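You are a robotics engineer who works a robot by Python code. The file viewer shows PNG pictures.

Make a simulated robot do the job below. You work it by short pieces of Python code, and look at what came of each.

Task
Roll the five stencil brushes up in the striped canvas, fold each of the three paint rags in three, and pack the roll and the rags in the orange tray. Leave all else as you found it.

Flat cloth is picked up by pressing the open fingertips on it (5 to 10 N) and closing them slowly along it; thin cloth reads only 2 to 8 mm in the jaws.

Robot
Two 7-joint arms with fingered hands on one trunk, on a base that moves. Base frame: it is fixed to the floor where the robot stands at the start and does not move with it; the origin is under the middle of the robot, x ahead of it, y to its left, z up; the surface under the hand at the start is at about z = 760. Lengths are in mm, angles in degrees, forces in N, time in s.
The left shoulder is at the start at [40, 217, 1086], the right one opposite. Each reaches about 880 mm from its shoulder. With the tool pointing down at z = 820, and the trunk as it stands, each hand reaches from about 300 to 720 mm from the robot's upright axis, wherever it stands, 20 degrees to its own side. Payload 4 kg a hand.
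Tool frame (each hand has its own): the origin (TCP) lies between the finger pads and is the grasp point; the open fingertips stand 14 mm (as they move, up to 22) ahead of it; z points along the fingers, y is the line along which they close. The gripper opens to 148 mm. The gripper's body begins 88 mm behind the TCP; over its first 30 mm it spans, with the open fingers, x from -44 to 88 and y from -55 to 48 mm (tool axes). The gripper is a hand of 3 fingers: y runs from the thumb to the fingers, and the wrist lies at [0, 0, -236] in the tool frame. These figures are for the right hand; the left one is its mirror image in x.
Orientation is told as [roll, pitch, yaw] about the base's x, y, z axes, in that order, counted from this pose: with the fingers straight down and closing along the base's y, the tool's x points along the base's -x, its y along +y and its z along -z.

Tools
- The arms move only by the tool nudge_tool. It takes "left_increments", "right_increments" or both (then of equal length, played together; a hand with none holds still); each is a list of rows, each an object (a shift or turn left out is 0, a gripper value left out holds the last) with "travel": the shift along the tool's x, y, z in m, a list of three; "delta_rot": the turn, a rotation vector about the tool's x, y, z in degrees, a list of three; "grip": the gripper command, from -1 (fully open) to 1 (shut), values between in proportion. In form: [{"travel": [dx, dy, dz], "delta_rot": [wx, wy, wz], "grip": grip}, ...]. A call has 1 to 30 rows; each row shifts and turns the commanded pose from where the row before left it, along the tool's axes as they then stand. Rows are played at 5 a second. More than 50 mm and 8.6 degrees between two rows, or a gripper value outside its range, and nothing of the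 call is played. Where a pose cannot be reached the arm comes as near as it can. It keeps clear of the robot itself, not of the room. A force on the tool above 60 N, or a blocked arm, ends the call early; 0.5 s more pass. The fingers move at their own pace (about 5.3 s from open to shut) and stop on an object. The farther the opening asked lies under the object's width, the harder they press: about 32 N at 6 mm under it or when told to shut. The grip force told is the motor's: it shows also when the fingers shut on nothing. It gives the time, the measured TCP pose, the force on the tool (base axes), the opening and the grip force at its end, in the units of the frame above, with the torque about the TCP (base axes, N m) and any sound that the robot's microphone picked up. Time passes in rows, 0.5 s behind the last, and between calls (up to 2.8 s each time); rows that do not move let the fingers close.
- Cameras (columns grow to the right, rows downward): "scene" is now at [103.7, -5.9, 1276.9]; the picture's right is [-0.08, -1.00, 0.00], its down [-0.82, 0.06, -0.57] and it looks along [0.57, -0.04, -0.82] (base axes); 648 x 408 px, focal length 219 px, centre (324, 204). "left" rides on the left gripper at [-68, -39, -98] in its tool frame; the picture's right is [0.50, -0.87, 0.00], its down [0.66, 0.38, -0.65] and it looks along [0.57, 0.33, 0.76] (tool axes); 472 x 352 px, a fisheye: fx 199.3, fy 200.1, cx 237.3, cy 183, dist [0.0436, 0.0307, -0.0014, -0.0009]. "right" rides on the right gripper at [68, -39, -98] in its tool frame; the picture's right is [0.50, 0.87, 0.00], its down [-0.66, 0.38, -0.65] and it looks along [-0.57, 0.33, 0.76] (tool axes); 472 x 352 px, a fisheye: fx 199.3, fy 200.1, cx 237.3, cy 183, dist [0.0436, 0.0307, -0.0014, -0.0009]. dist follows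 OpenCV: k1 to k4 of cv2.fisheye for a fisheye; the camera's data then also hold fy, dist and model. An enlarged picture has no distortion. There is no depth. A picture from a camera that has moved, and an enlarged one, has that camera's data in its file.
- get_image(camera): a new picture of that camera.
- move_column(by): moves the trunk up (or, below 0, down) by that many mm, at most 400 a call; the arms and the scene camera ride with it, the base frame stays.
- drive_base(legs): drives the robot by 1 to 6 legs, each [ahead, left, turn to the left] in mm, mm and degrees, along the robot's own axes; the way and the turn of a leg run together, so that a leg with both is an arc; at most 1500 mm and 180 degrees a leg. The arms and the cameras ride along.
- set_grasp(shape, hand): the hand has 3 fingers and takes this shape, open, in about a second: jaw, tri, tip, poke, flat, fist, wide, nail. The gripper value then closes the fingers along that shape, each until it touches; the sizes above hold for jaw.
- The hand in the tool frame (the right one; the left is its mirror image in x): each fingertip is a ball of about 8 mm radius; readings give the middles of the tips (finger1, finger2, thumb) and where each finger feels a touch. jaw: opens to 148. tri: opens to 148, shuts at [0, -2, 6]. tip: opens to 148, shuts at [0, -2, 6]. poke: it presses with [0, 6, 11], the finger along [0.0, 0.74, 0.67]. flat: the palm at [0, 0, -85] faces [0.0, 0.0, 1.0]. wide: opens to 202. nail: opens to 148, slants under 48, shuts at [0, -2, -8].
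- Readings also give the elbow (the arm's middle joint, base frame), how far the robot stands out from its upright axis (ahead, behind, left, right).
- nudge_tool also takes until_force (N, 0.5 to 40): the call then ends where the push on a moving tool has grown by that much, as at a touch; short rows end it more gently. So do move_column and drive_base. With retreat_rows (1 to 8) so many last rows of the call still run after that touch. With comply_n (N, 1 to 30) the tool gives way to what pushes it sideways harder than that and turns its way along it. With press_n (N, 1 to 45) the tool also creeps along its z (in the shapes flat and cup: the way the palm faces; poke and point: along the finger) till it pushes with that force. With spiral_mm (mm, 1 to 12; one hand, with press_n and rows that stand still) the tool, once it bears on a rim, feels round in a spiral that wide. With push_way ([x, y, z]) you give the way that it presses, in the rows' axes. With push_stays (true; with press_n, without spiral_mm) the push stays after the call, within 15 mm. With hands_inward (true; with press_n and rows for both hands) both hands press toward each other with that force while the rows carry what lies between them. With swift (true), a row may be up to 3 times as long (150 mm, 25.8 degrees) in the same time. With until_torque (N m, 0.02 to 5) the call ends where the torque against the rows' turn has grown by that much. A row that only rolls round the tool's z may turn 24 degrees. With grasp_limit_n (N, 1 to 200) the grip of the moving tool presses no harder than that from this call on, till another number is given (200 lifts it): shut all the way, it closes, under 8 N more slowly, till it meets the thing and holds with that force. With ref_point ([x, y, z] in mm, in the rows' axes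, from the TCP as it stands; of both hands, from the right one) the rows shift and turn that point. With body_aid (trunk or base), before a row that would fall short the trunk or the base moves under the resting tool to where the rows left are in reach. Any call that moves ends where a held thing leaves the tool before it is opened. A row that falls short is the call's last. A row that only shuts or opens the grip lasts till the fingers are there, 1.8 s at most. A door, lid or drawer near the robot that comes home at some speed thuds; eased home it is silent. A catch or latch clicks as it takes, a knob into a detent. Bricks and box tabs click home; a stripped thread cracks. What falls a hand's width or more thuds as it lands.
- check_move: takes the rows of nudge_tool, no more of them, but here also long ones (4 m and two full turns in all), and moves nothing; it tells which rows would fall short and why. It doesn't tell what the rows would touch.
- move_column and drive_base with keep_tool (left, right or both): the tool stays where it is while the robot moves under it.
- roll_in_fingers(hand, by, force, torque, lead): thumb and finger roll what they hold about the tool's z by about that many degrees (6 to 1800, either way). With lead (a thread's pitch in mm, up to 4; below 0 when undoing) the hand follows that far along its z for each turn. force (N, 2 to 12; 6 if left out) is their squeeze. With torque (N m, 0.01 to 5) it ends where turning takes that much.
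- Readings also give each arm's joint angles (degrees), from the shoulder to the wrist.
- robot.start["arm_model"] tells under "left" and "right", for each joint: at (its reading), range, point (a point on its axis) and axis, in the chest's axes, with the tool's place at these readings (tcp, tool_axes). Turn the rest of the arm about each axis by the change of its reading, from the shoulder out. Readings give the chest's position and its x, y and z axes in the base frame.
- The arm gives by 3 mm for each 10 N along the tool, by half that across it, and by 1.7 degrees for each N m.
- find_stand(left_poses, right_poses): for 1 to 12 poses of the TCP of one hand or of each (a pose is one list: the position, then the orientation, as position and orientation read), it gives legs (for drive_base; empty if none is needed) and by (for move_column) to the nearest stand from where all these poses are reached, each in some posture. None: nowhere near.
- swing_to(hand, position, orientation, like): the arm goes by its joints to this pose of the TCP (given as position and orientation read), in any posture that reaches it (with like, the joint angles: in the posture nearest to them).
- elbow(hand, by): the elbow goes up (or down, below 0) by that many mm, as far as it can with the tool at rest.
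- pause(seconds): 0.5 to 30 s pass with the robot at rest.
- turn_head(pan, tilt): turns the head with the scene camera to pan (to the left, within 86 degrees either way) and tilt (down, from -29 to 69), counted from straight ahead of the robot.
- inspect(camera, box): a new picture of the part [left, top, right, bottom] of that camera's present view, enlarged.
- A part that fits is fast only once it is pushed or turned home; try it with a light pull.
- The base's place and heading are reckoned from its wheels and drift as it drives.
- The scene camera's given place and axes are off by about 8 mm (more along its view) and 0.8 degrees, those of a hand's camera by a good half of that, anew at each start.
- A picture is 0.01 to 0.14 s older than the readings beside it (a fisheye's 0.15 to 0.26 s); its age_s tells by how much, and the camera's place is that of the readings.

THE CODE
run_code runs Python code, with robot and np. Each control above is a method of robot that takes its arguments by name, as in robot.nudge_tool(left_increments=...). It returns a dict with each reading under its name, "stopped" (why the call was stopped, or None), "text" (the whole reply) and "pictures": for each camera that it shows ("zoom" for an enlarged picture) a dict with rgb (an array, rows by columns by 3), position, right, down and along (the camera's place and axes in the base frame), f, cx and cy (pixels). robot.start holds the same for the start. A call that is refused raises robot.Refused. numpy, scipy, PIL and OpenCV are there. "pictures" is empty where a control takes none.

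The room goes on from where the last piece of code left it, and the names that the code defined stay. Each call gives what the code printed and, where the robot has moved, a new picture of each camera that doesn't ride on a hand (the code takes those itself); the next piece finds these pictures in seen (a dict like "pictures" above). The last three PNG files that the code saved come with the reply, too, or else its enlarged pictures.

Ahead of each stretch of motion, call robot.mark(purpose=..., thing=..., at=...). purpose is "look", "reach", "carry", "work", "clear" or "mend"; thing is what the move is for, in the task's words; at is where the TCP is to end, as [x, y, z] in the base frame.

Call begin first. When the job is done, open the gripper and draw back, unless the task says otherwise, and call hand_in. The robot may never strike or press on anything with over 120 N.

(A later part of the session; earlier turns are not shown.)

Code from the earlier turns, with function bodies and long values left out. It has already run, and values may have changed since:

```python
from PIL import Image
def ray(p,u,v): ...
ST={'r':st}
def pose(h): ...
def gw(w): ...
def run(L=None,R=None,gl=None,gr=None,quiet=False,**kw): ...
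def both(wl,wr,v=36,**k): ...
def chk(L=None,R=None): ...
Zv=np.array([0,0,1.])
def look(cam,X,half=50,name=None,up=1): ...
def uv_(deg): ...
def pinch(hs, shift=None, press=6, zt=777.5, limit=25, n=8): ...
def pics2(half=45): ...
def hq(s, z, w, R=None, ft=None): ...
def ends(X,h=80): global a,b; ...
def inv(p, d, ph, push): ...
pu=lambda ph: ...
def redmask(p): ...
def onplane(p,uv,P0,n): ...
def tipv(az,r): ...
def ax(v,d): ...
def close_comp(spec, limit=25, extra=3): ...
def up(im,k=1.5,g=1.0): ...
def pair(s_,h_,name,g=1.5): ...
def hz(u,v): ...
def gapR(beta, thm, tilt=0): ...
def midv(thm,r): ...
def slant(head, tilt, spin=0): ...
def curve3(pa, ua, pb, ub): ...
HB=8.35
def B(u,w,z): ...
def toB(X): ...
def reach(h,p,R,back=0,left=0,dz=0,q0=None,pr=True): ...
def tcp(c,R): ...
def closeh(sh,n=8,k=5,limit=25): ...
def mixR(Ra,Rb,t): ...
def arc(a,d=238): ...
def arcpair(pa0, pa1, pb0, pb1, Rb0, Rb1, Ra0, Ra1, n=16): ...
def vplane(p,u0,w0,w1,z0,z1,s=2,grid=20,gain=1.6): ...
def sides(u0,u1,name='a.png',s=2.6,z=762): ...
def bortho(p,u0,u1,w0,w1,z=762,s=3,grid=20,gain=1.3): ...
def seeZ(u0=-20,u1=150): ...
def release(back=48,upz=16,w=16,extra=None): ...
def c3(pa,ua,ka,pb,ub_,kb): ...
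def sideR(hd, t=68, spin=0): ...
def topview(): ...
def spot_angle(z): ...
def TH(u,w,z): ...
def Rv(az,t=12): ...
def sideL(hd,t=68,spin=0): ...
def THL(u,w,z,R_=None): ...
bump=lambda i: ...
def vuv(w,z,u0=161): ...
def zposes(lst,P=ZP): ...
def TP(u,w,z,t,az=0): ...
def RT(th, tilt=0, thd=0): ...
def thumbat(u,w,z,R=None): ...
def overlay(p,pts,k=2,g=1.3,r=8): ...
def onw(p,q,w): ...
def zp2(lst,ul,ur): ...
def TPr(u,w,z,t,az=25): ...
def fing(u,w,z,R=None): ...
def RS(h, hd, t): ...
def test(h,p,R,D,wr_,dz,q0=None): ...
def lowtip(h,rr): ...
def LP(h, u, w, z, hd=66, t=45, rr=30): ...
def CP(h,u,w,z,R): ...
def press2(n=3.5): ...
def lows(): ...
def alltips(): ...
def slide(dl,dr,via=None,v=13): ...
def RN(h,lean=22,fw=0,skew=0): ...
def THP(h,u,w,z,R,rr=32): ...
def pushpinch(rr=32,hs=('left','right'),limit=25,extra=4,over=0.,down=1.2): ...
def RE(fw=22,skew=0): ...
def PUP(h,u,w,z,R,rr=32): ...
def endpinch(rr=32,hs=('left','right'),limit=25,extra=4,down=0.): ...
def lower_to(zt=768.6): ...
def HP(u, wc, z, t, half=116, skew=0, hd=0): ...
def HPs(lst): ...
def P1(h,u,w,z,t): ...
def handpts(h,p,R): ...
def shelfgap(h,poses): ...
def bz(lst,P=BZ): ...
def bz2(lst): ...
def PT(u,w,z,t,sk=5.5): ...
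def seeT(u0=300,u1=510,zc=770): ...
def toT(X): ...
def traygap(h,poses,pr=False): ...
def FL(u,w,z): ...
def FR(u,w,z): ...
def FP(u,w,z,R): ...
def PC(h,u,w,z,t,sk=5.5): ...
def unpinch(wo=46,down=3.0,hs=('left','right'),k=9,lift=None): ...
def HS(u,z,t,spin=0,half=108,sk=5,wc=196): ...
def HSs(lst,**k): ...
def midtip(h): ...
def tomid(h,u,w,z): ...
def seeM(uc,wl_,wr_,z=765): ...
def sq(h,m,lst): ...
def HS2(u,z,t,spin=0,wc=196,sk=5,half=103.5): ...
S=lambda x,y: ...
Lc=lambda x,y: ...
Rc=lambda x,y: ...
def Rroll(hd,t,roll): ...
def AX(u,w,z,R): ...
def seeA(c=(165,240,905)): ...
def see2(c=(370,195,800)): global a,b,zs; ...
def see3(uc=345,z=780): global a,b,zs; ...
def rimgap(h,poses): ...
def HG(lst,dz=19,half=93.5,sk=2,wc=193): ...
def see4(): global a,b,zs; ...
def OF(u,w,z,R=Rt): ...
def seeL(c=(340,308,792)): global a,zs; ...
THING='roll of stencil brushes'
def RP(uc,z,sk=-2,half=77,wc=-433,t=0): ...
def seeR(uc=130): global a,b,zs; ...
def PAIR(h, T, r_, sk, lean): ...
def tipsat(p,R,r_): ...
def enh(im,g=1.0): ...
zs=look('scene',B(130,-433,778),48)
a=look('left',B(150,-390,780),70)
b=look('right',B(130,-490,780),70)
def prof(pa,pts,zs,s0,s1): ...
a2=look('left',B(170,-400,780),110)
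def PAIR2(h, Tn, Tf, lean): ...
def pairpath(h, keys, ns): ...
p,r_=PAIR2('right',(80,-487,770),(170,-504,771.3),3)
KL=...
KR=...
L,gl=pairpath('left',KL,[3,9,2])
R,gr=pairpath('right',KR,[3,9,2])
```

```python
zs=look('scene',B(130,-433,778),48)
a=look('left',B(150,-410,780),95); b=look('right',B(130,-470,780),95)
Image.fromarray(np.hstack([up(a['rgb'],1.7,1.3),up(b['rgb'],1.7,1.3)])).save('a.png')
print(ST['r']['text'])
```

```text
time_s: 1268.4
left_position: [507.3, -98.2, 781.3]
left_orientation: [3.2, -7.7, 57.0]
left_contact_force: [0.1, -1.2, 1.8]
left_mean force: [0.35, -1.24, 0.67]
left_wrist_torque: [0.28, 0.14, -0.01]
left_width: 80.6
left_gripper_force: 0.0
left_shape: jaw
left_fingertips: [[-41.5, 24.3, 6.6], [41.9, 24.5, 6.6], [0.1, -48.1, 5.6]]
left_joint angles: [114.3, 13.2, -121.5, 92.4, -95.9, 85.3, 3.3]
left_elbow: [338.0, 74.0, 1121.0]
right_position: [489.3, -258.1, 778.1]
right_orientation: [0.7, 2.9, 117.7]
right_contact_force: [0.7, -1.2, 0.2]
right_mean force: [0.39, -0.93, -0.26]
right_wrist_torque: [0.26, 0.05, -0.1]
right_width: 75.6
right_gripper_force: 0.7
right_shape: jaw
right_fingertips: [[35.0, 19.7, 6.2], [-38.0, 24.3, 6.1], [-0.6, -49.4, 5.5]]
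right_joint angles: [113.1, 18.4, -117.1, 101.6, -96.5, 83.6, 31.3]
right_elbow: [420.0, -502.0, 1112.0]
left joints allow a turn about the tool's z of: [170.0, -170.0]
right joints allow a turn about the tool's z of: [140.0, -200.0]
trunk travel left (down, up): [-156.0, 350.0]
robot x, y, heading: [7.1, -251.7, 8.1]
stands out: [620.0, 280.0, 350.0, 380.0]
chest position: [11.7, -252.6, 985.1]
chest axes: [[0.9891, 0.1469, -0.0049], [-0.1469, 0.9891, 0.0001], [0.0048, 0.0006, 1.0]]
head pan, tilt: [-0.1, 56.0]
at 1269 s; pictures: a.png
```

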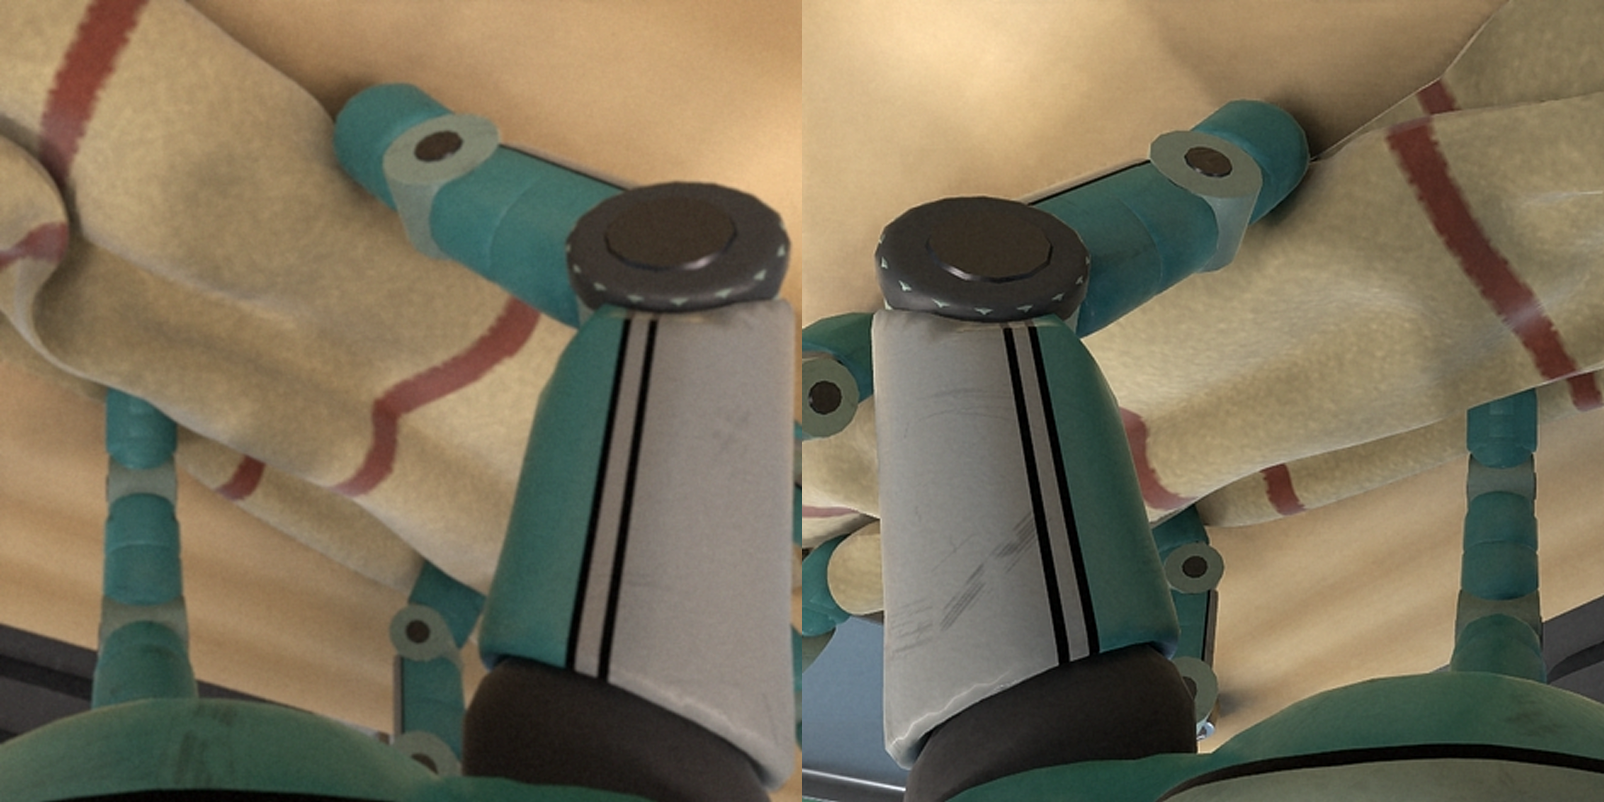

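```python
print(prof(a,[Lc(*p) for p in [(520,310),(490,355),(440,385),(390,410),(380,450),(360,485),(250,465),(235,495)]],zs,S(622,290),S(573,495)))
KL=[((114,-379,770.0),(196,-395,771.5),8),((114,-379,769.5),(180,-392,772.5),8),((114,-379,769.5),(180,-392,772.5),8)]
KR=[((80,-487,769.8),(165,-503,771.3),3),((80,-487,769.0),(145,-499,773.0),4),((80,-487,769.0),(145,-499,773.0),4)]
L,gl=pairpath('left',KL,[6,2]); R,gr=pairpath('right',KR,[6,2])
print(np.round(np.diff([-74*(g-1) for g in gl]),1))
robot.mark(purpose='work',thing=THING,at=[float(x) for x in L[-1][0]])
r=run(L,R,gl,gr,grasp_limit_n=8); alltips()
seeR(130)
```

```text
[[ 179. -434.  781.]
 [ 169. -433.  784.]
 [ 157. -431.  783.]
 [ 144. -429.  779.]
 [ 137. -429.  786.]
 [ 129. -428.  789.]
 [  96. -418.  763.]
 [  87. -418.  768.]]
[-3.1 -3.1 -3.1 -3.1 -3.1  0.   0. ]
left [499.2, -102.7, 780.6] [1.9, -8.0, 57.2] F [2.1, -1.2, 4.4] w 61.2 gf 0.2 tips [[-34.4, 18.7, 5.9], [32.7, 19.2, 6.4], [-0.3, -38.2, 5.5]]
right [478.6, -251.3, 779.0] [-0.8, 4.8, 117.6] F [0.6, -1.0, 2.0] w 60.2 gf 0.2 tips [[33.6, 17.9, 6.2], [-32.3, 19.5, 5.5], [0.1, -38.3, 5.9]]
 t 1270.8 stopped None {'left_mean force': [1.86, -1.26, 2.89], 'right_mean force': [0.47, -0.87, 1.2], "left joints allow a turn about the tool's z of": [180.0, -170.0], "right joints allow a turn about the tool's z of": [140.0, -200.0]}
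left [[159.0, -329.0, 780.0], [115.0, -378.0, 770.0], [180.0, -392.0, 774.0]]
right [[103.0, -549.0, 775.0], [80.0, -488.0, 771.0], [145.0, -499.0, 774.0]]
at 1271 s; pictures: scene, c.png, a.png, b.png
```

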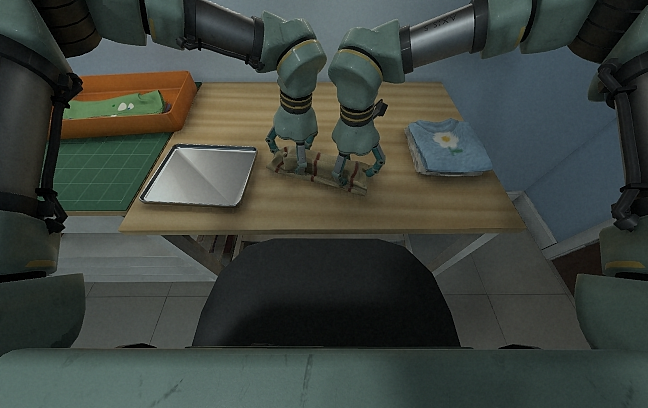

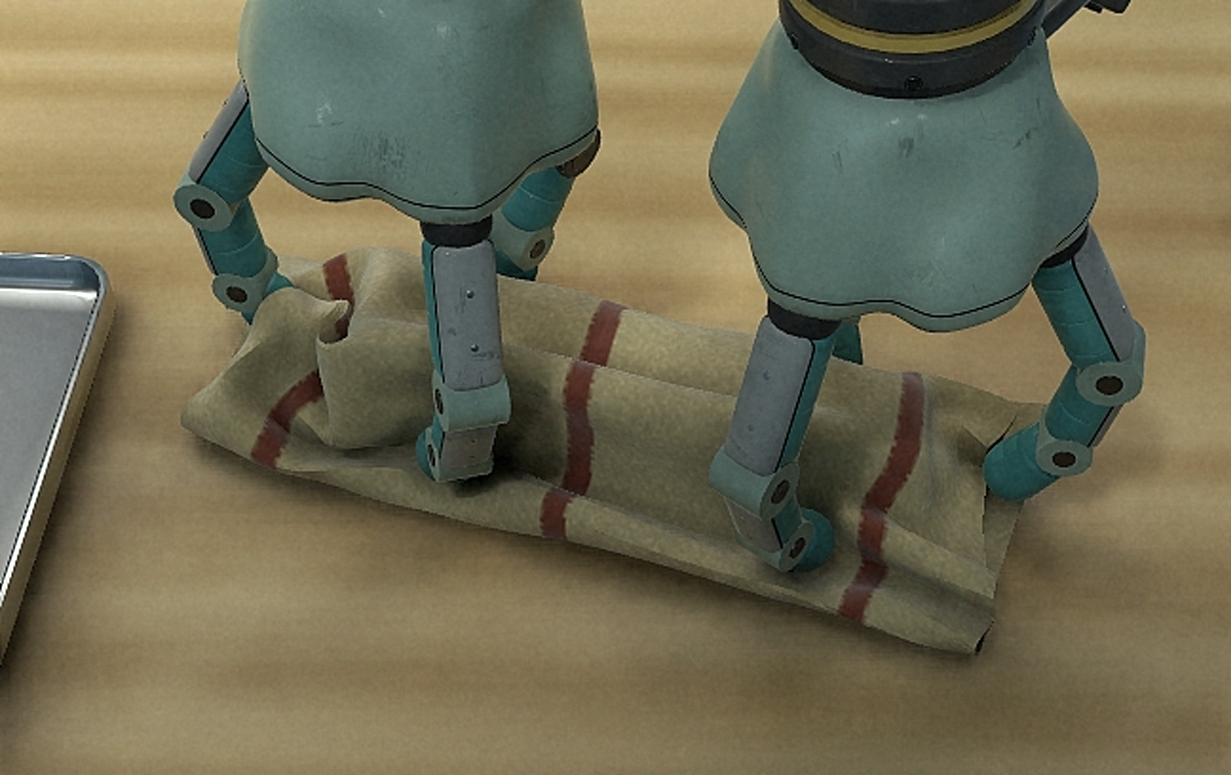

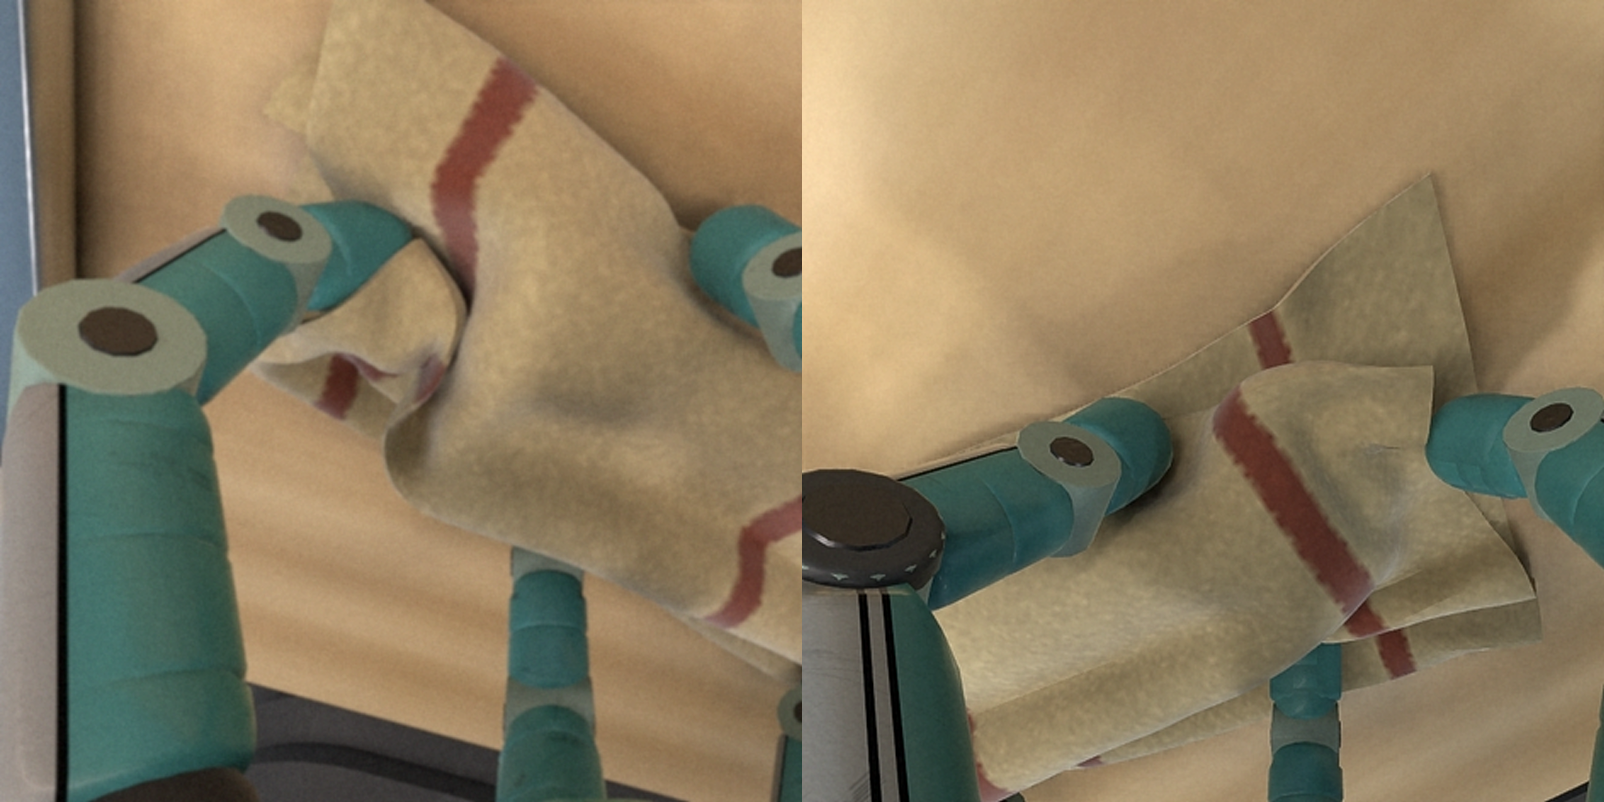

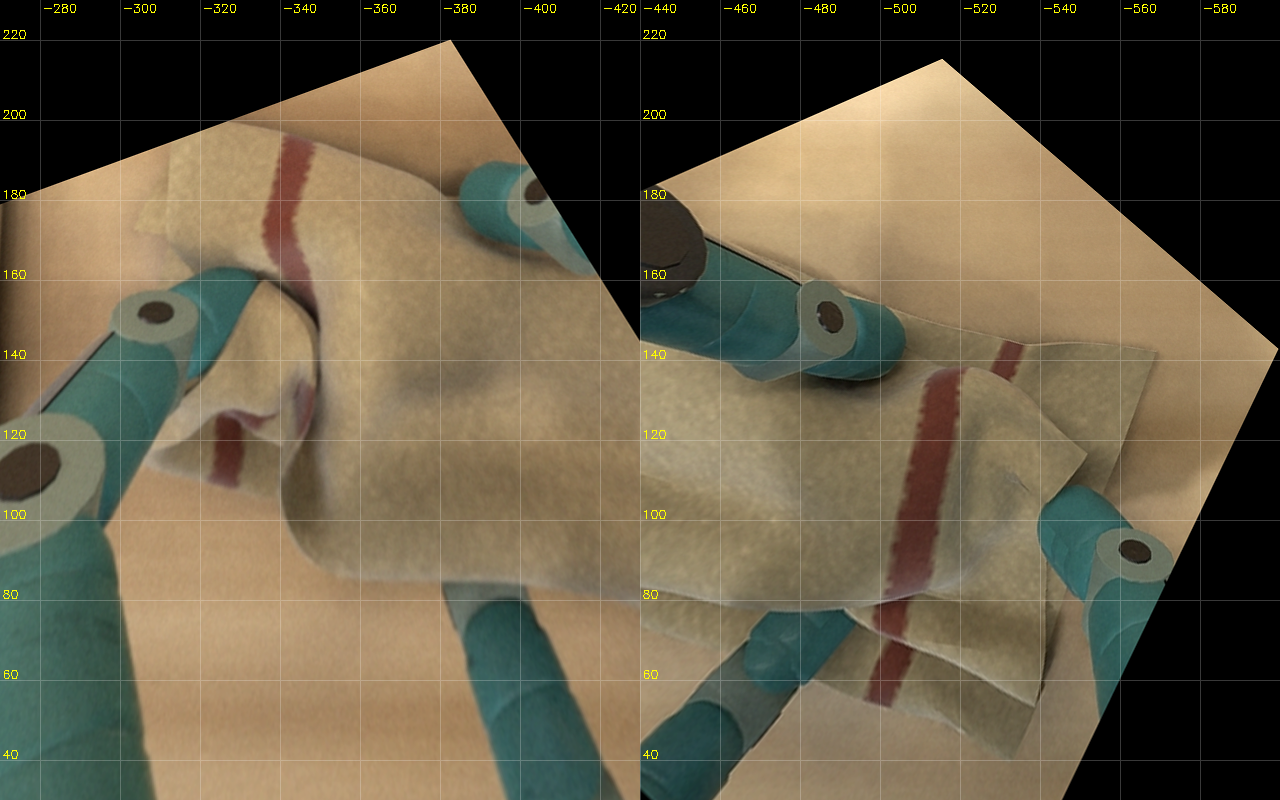

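```python
KR=[((80,-487,769.0),(145,-499,773.0),4),((80,-488,768.3),(146,-499,767.6),2),((80,-488,768.3),(146,-499,767.6),2),((80,-488,768.3),(146,-499,767.6),2)]
KL=[((114,-379,769.5),(180,-392,772.5),8),((98,-374,778),(179,-391,773.5),4),((52,-372,778),(144,-386,773),2),((52,-372,778),(144,-386,773),2)]
L,gl=pairpath('left',KL,[4,8,1]); R,gr=pairpath('right',KR,[4,8,1])
print(chk(L,R))
robot.mark(purpose='work',thing=THING,at=[float(x) for x in L[-1][0]])
r=run(L,R,gl,None); alltips()
seeR(130)
```

```text
every row is in reach
left fingertips at the last pose, as now bent (base frame): [[450.0, -56.0, 776.0], [416.0, -114.0, 775.0], [482.0, -114.0, 772.0]]
right fingertips at the last pose, as now bent (base frame): [[481.0, -290.0, 769.0], [448.0, -233.0, 767.0], [514.0, -234.0, 767.0]]
every row is in reach
left fingertips at the last pose, as now bent (base frame): [[450.0, -56.0, 776.0], [416.0, -114.0, 775.0], [482.0, -114.0, 772.0]]
right fingertips at the last pose, as now bent (base frame): [[481.0, -290.0, 769.0], [448.0, -233.0, 767.0], [514.0, -234.0, 767.0]]
left [449.5, -94.8, 780.7] [3.4, -0.5, 59.4] F [1.0, -1.3, -0.7] w 91.6 gf 0.2 tips [[-46.4, 27.4, 5.8], [45.9, 26.5, 5.2], [0.4, -55.1, 5.0]]
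right [480.2, -251.3, 776.8] [1.4, 1.6, 119.2] F [1.2, -0.2, 5.4] w 60.6 gf 0.1 tips [[33.6, 17.9, 6.2], [-33.3, 19.1, 5.8], [0.1, -38.3, 5.9]]
 t 1274.2 stopped None {"left joints allow a turn about the tool's z of": [180.0, -160.0], "right joints allow a turn about the tool's z of": [140.0, -200.0]}
left [[110.0, -299.0, 777.0], [53.0, -371.0, 777.0], [145.0, -387.0, 772.0]]
right [[105.0, -550.0, 772.0], [80.0, -488.0, 771.0], [146.0, -498.0, 770.0]]
at 1274 s; pictures: scene, c.png, a.png, b.png
```

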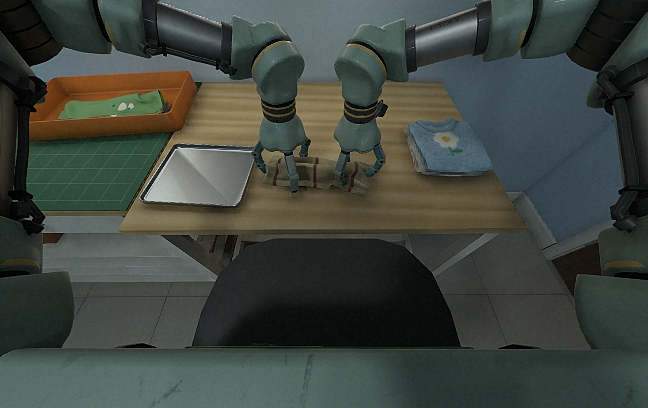

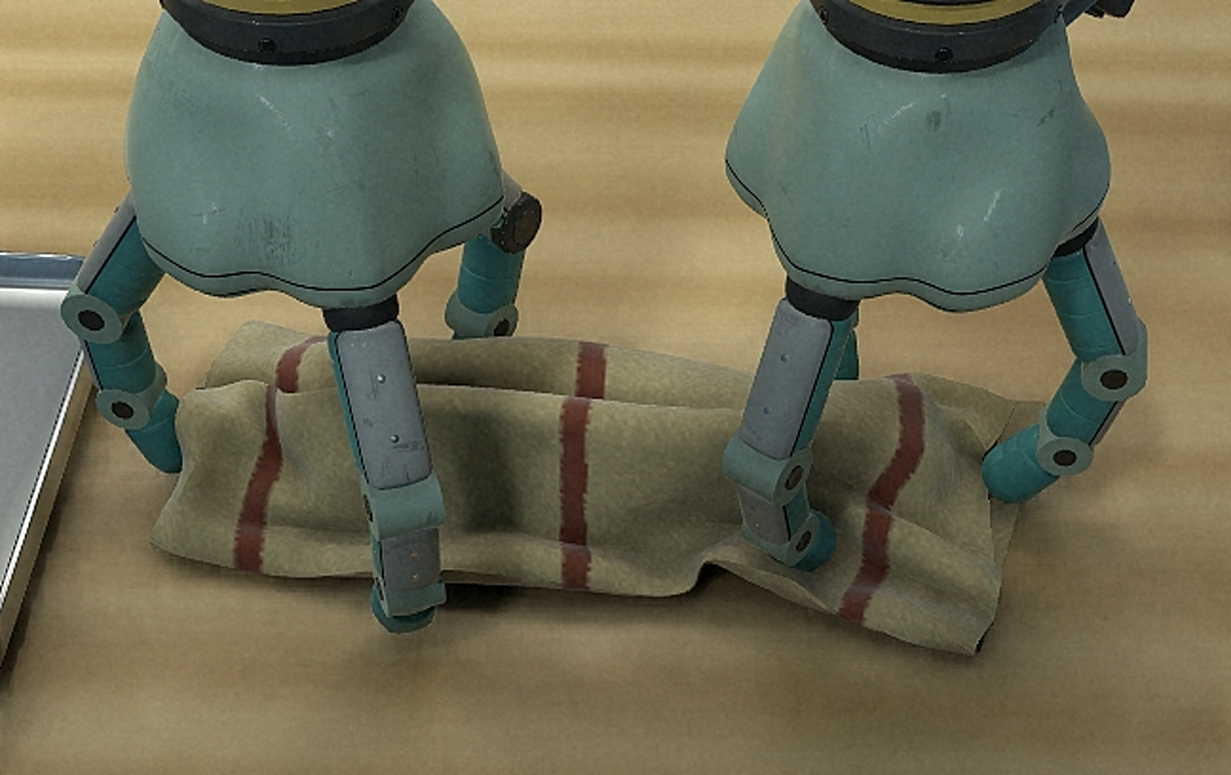

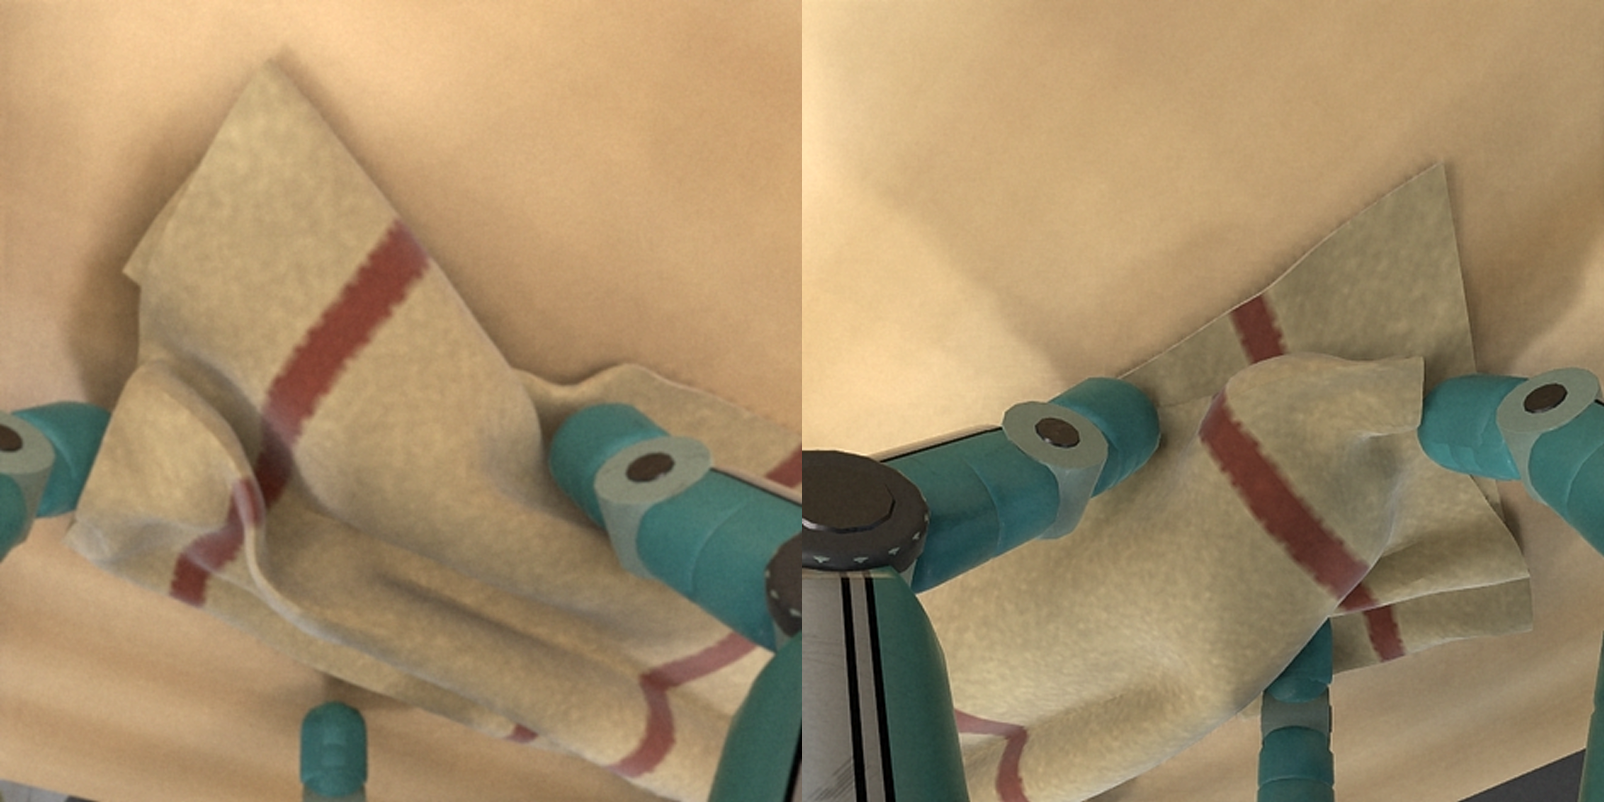

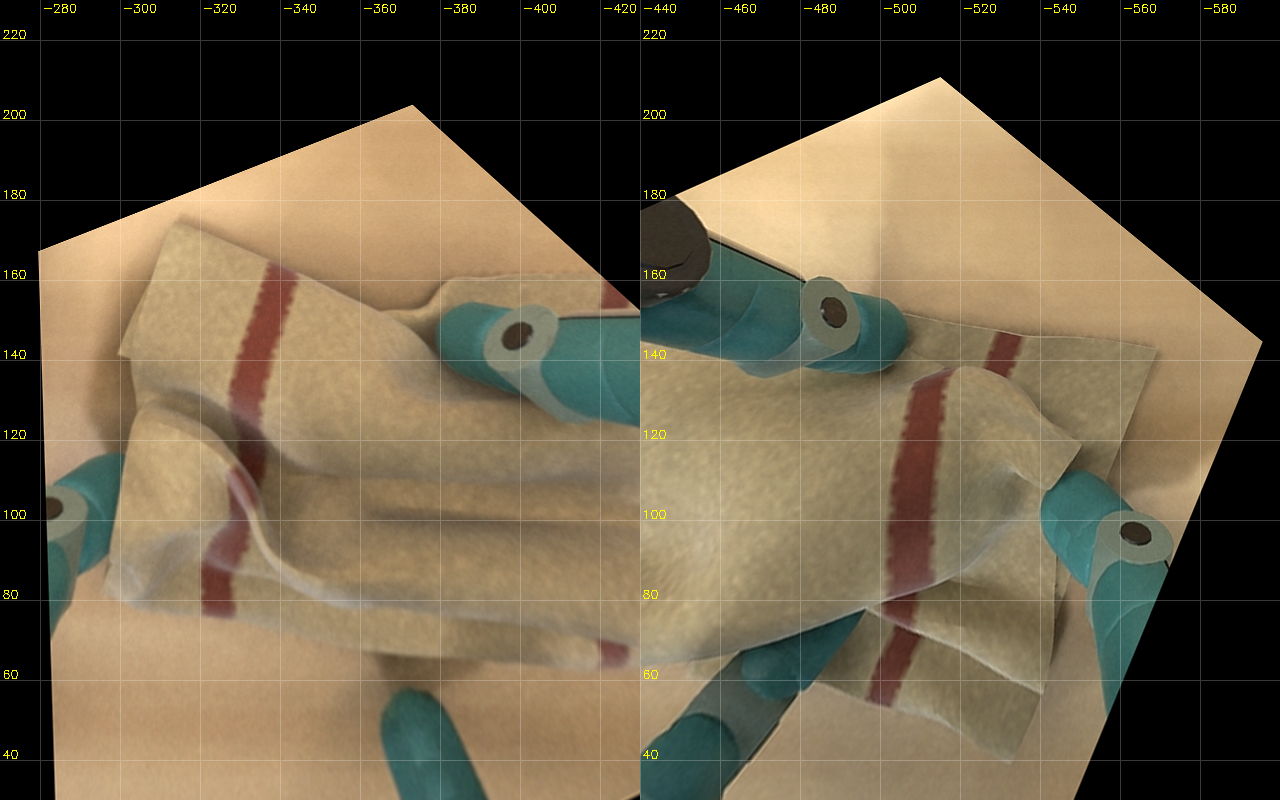

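```python
KL=[((52,-372,778),(144,-386,773),2),((33,-374,778),(125,-388,773),2),((33,-374,778),(125,-388,773),2)]
L,gl=pairpath('left',KL,[5,1])
robot.mark(purpose='work',thing=THING,at=[float(x) for x in L[-1][0]])
r=run(L,None); alltips()
seeR(110)
```

```text
left [431.2, -99.9, 782.3] [3.7, -0.1, 59.9] F [1.8, -1.5, -0.4] w 91.2 gf 0.1 tips [[-46.4, 27.4, 5.8], [45.9, 26.5, 5.2], [-0.3, -53.5, 5.9]]
 t 1275.6 stopped None {"left joints allow a turn about the tool's z of": [180.0, -160.0]}
left [[91.0, -301.0, 778.0], [34.0, -374.0, 779.0], [125.0, -388.0, 773.0]]
right [[105.0, -550.0, 772.0], [80.0, -488.0, 771.0], [146.0, -498.0, 770.0]]
at 1276 s; pictures: scene, c.png, a.png, b.png
```

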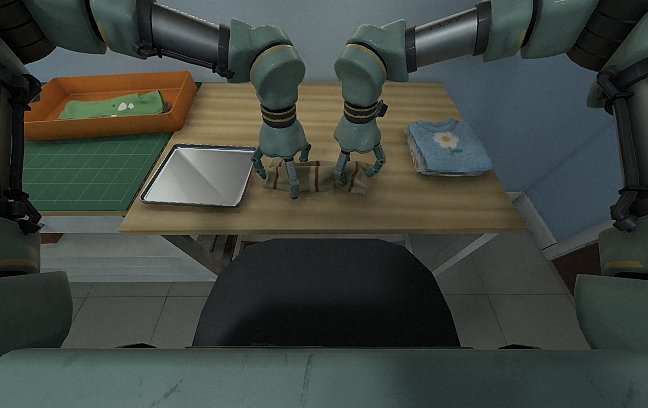

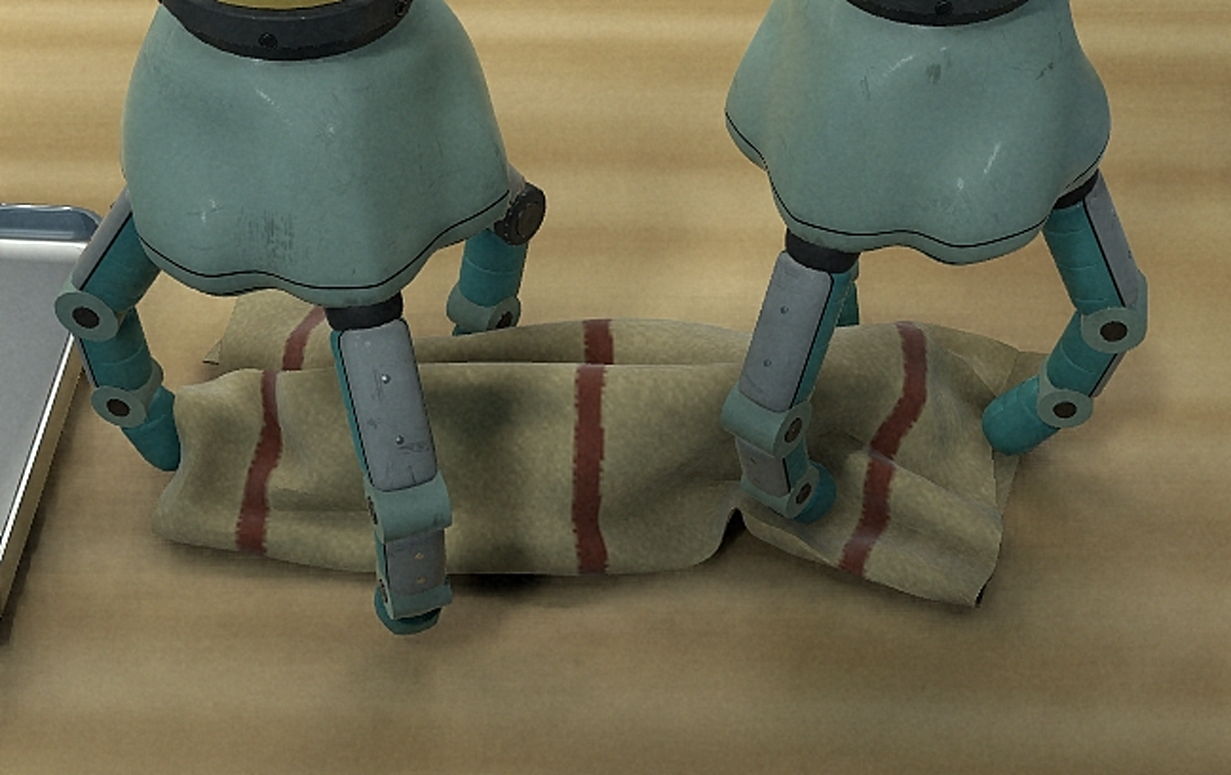

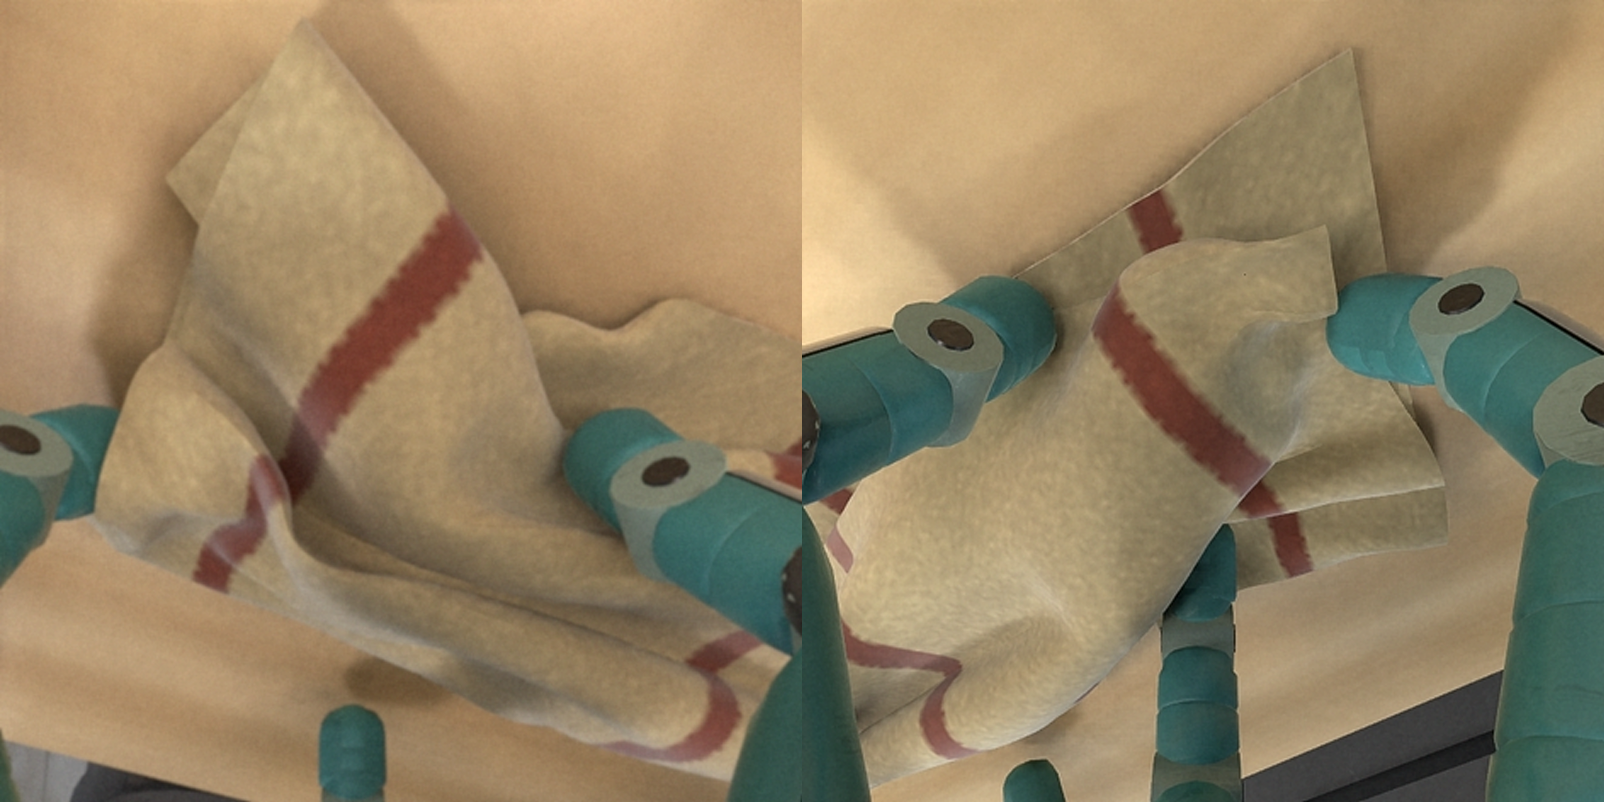

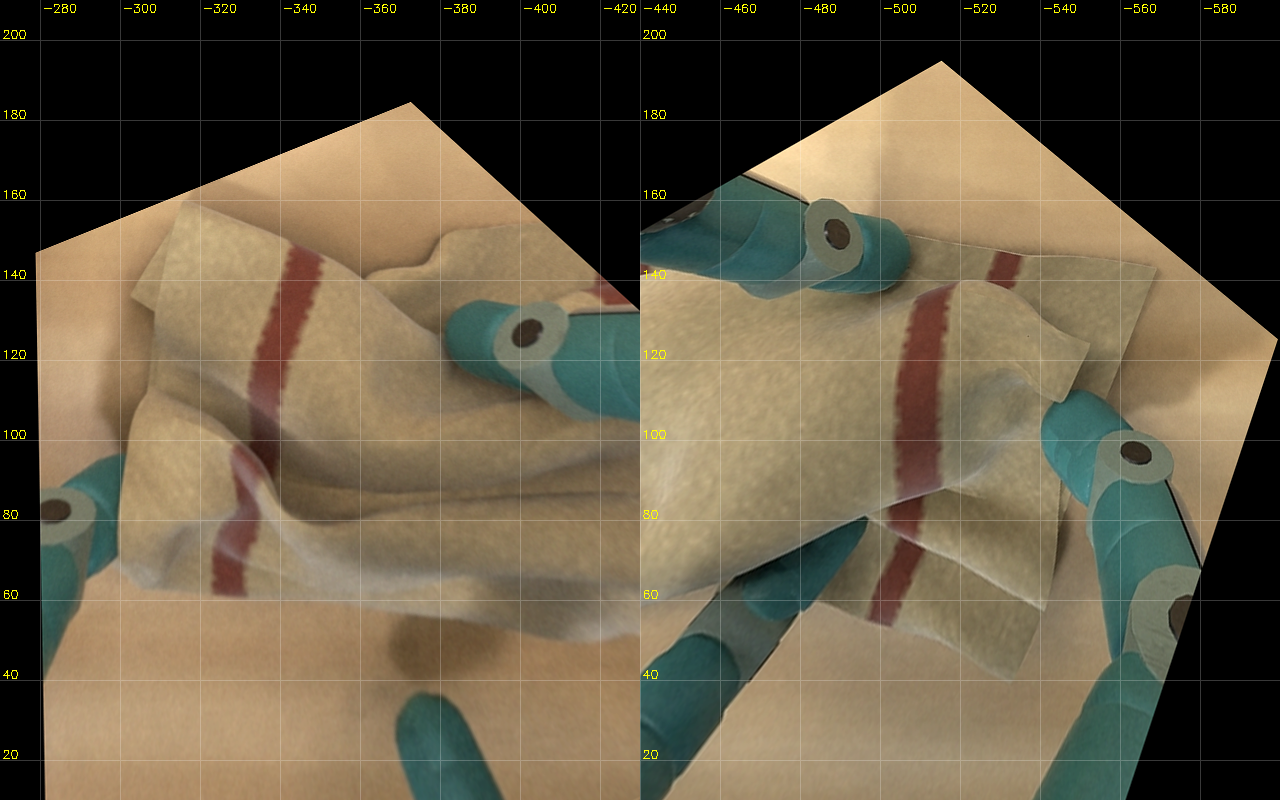

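```python
def SYM(Tth,uf,zf,hd=0):
    # thumb tip at bench point Tth; the two fingers on the line uf behind it, at height zf
    d=np.array([Tth[0]-uf,0,Tth[2]-zf],float); D=np.linalg.norm(d); r_=D/1.5
    pit=np.degrees(np.arcsin(d[2]/D)); f,l=uv_(HB+hd); R=ax(l,-pit)@RT(hd,0,0)
    return (B(*Tth)-R@np.array([0,-r_,6.]),R),r_
p,r_=SYM((148,-412,812),130,818); print(r_,tipsat(*p,r_),p[1][:,2])
pl,Rl=pose('left'); pr,Rr=pose('right')
Rr2=RT(20,12,100)
wl=[(pl+Zv*42,Rl),p]; wr=[(pr+Zv*45,Rr),(B(115,-615,835),Rr2)]
L,R=both(wl,wr,v=22,rad=18)
n=len(L); print(n); chk(L,R)
print([round(toB(x[0])[2]) for x in L])
gl=[None,None]+[gw(9)]*(n-2); gr=[gw(66)]*n
L+= [L[-1]]*3; R+=[R[-1]]*3; gl+=[gw(9)]*3; gr+=[gw(66)]*3
robot.mark(purpose='reach',thing=THING,at=[float(x) for x in p[0]])
r=run(L,R,gl,gr); alltips()
seeR(110)
```

```text
12.649110640673518 [[130.0, -423.0, 818.0], [130.0, -401.0, 818.0], [148.0, -412.0, 812.0]] [-0.31287557 -0.04592249 -0.9486833 ]
14
every row is in reach
left fingertips at the last pose, as now bent (base frame): [[459.0, -107.0, 824.0], [472.0, -198.0, 824.0], [542.0, -142.0, 799.0]]
right fingertips at the last pose, as now bent (base frame): [[499.0, -389.0, 819.0], [468.0, -333.0, 832.0], [533.0, -334.0, 828.0]]
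[788, 804, 820, 824, 824, 824, 823, 823, 823, 822, 822, 822, 822, 822]
left [492.9, -150.0, 821.2] [18.4, -0.1, 98.4] F [0.9, -2.2, 0.2] w 8.0 gf 0.0 tips [[-10.0, 5.9, 6.3], [10.6, 5.3, 5.3], [0.0, -13.0, 5.8]]
right [500.2, -353.9, 831.9] [-1.9, -11.4, 118.6] F [-0.1, -0.8, -0.8] w 67.2 gf 0.1 tips [[34.5, 20.5, 5.1], [-36.2, 20.6, 5.9], [-0.3, -41.1, 5.4]]
 t 1279.9 stopped None {'left_mean force': [0.67, -2.19, -0.16], 'right_mean force': [-0.02, -0.71, -1.02], "left joints allow a turn about the tool's z of": [190.0, -160.0], "right joints allow a turn about the tool's z of": [160.0, -180.0]}
left [[130.0, -403.0, 817.0], [131.0, -424.0, 818.0], [148.0, -413.0, 812.0]]
right [[107.0, -654.0, 819.0], [83.0, -589.0, 833.0], [153.0, -601.0, 828.0]]
at 1280 s; pictures: scene, c.png, a.png, b.png
```

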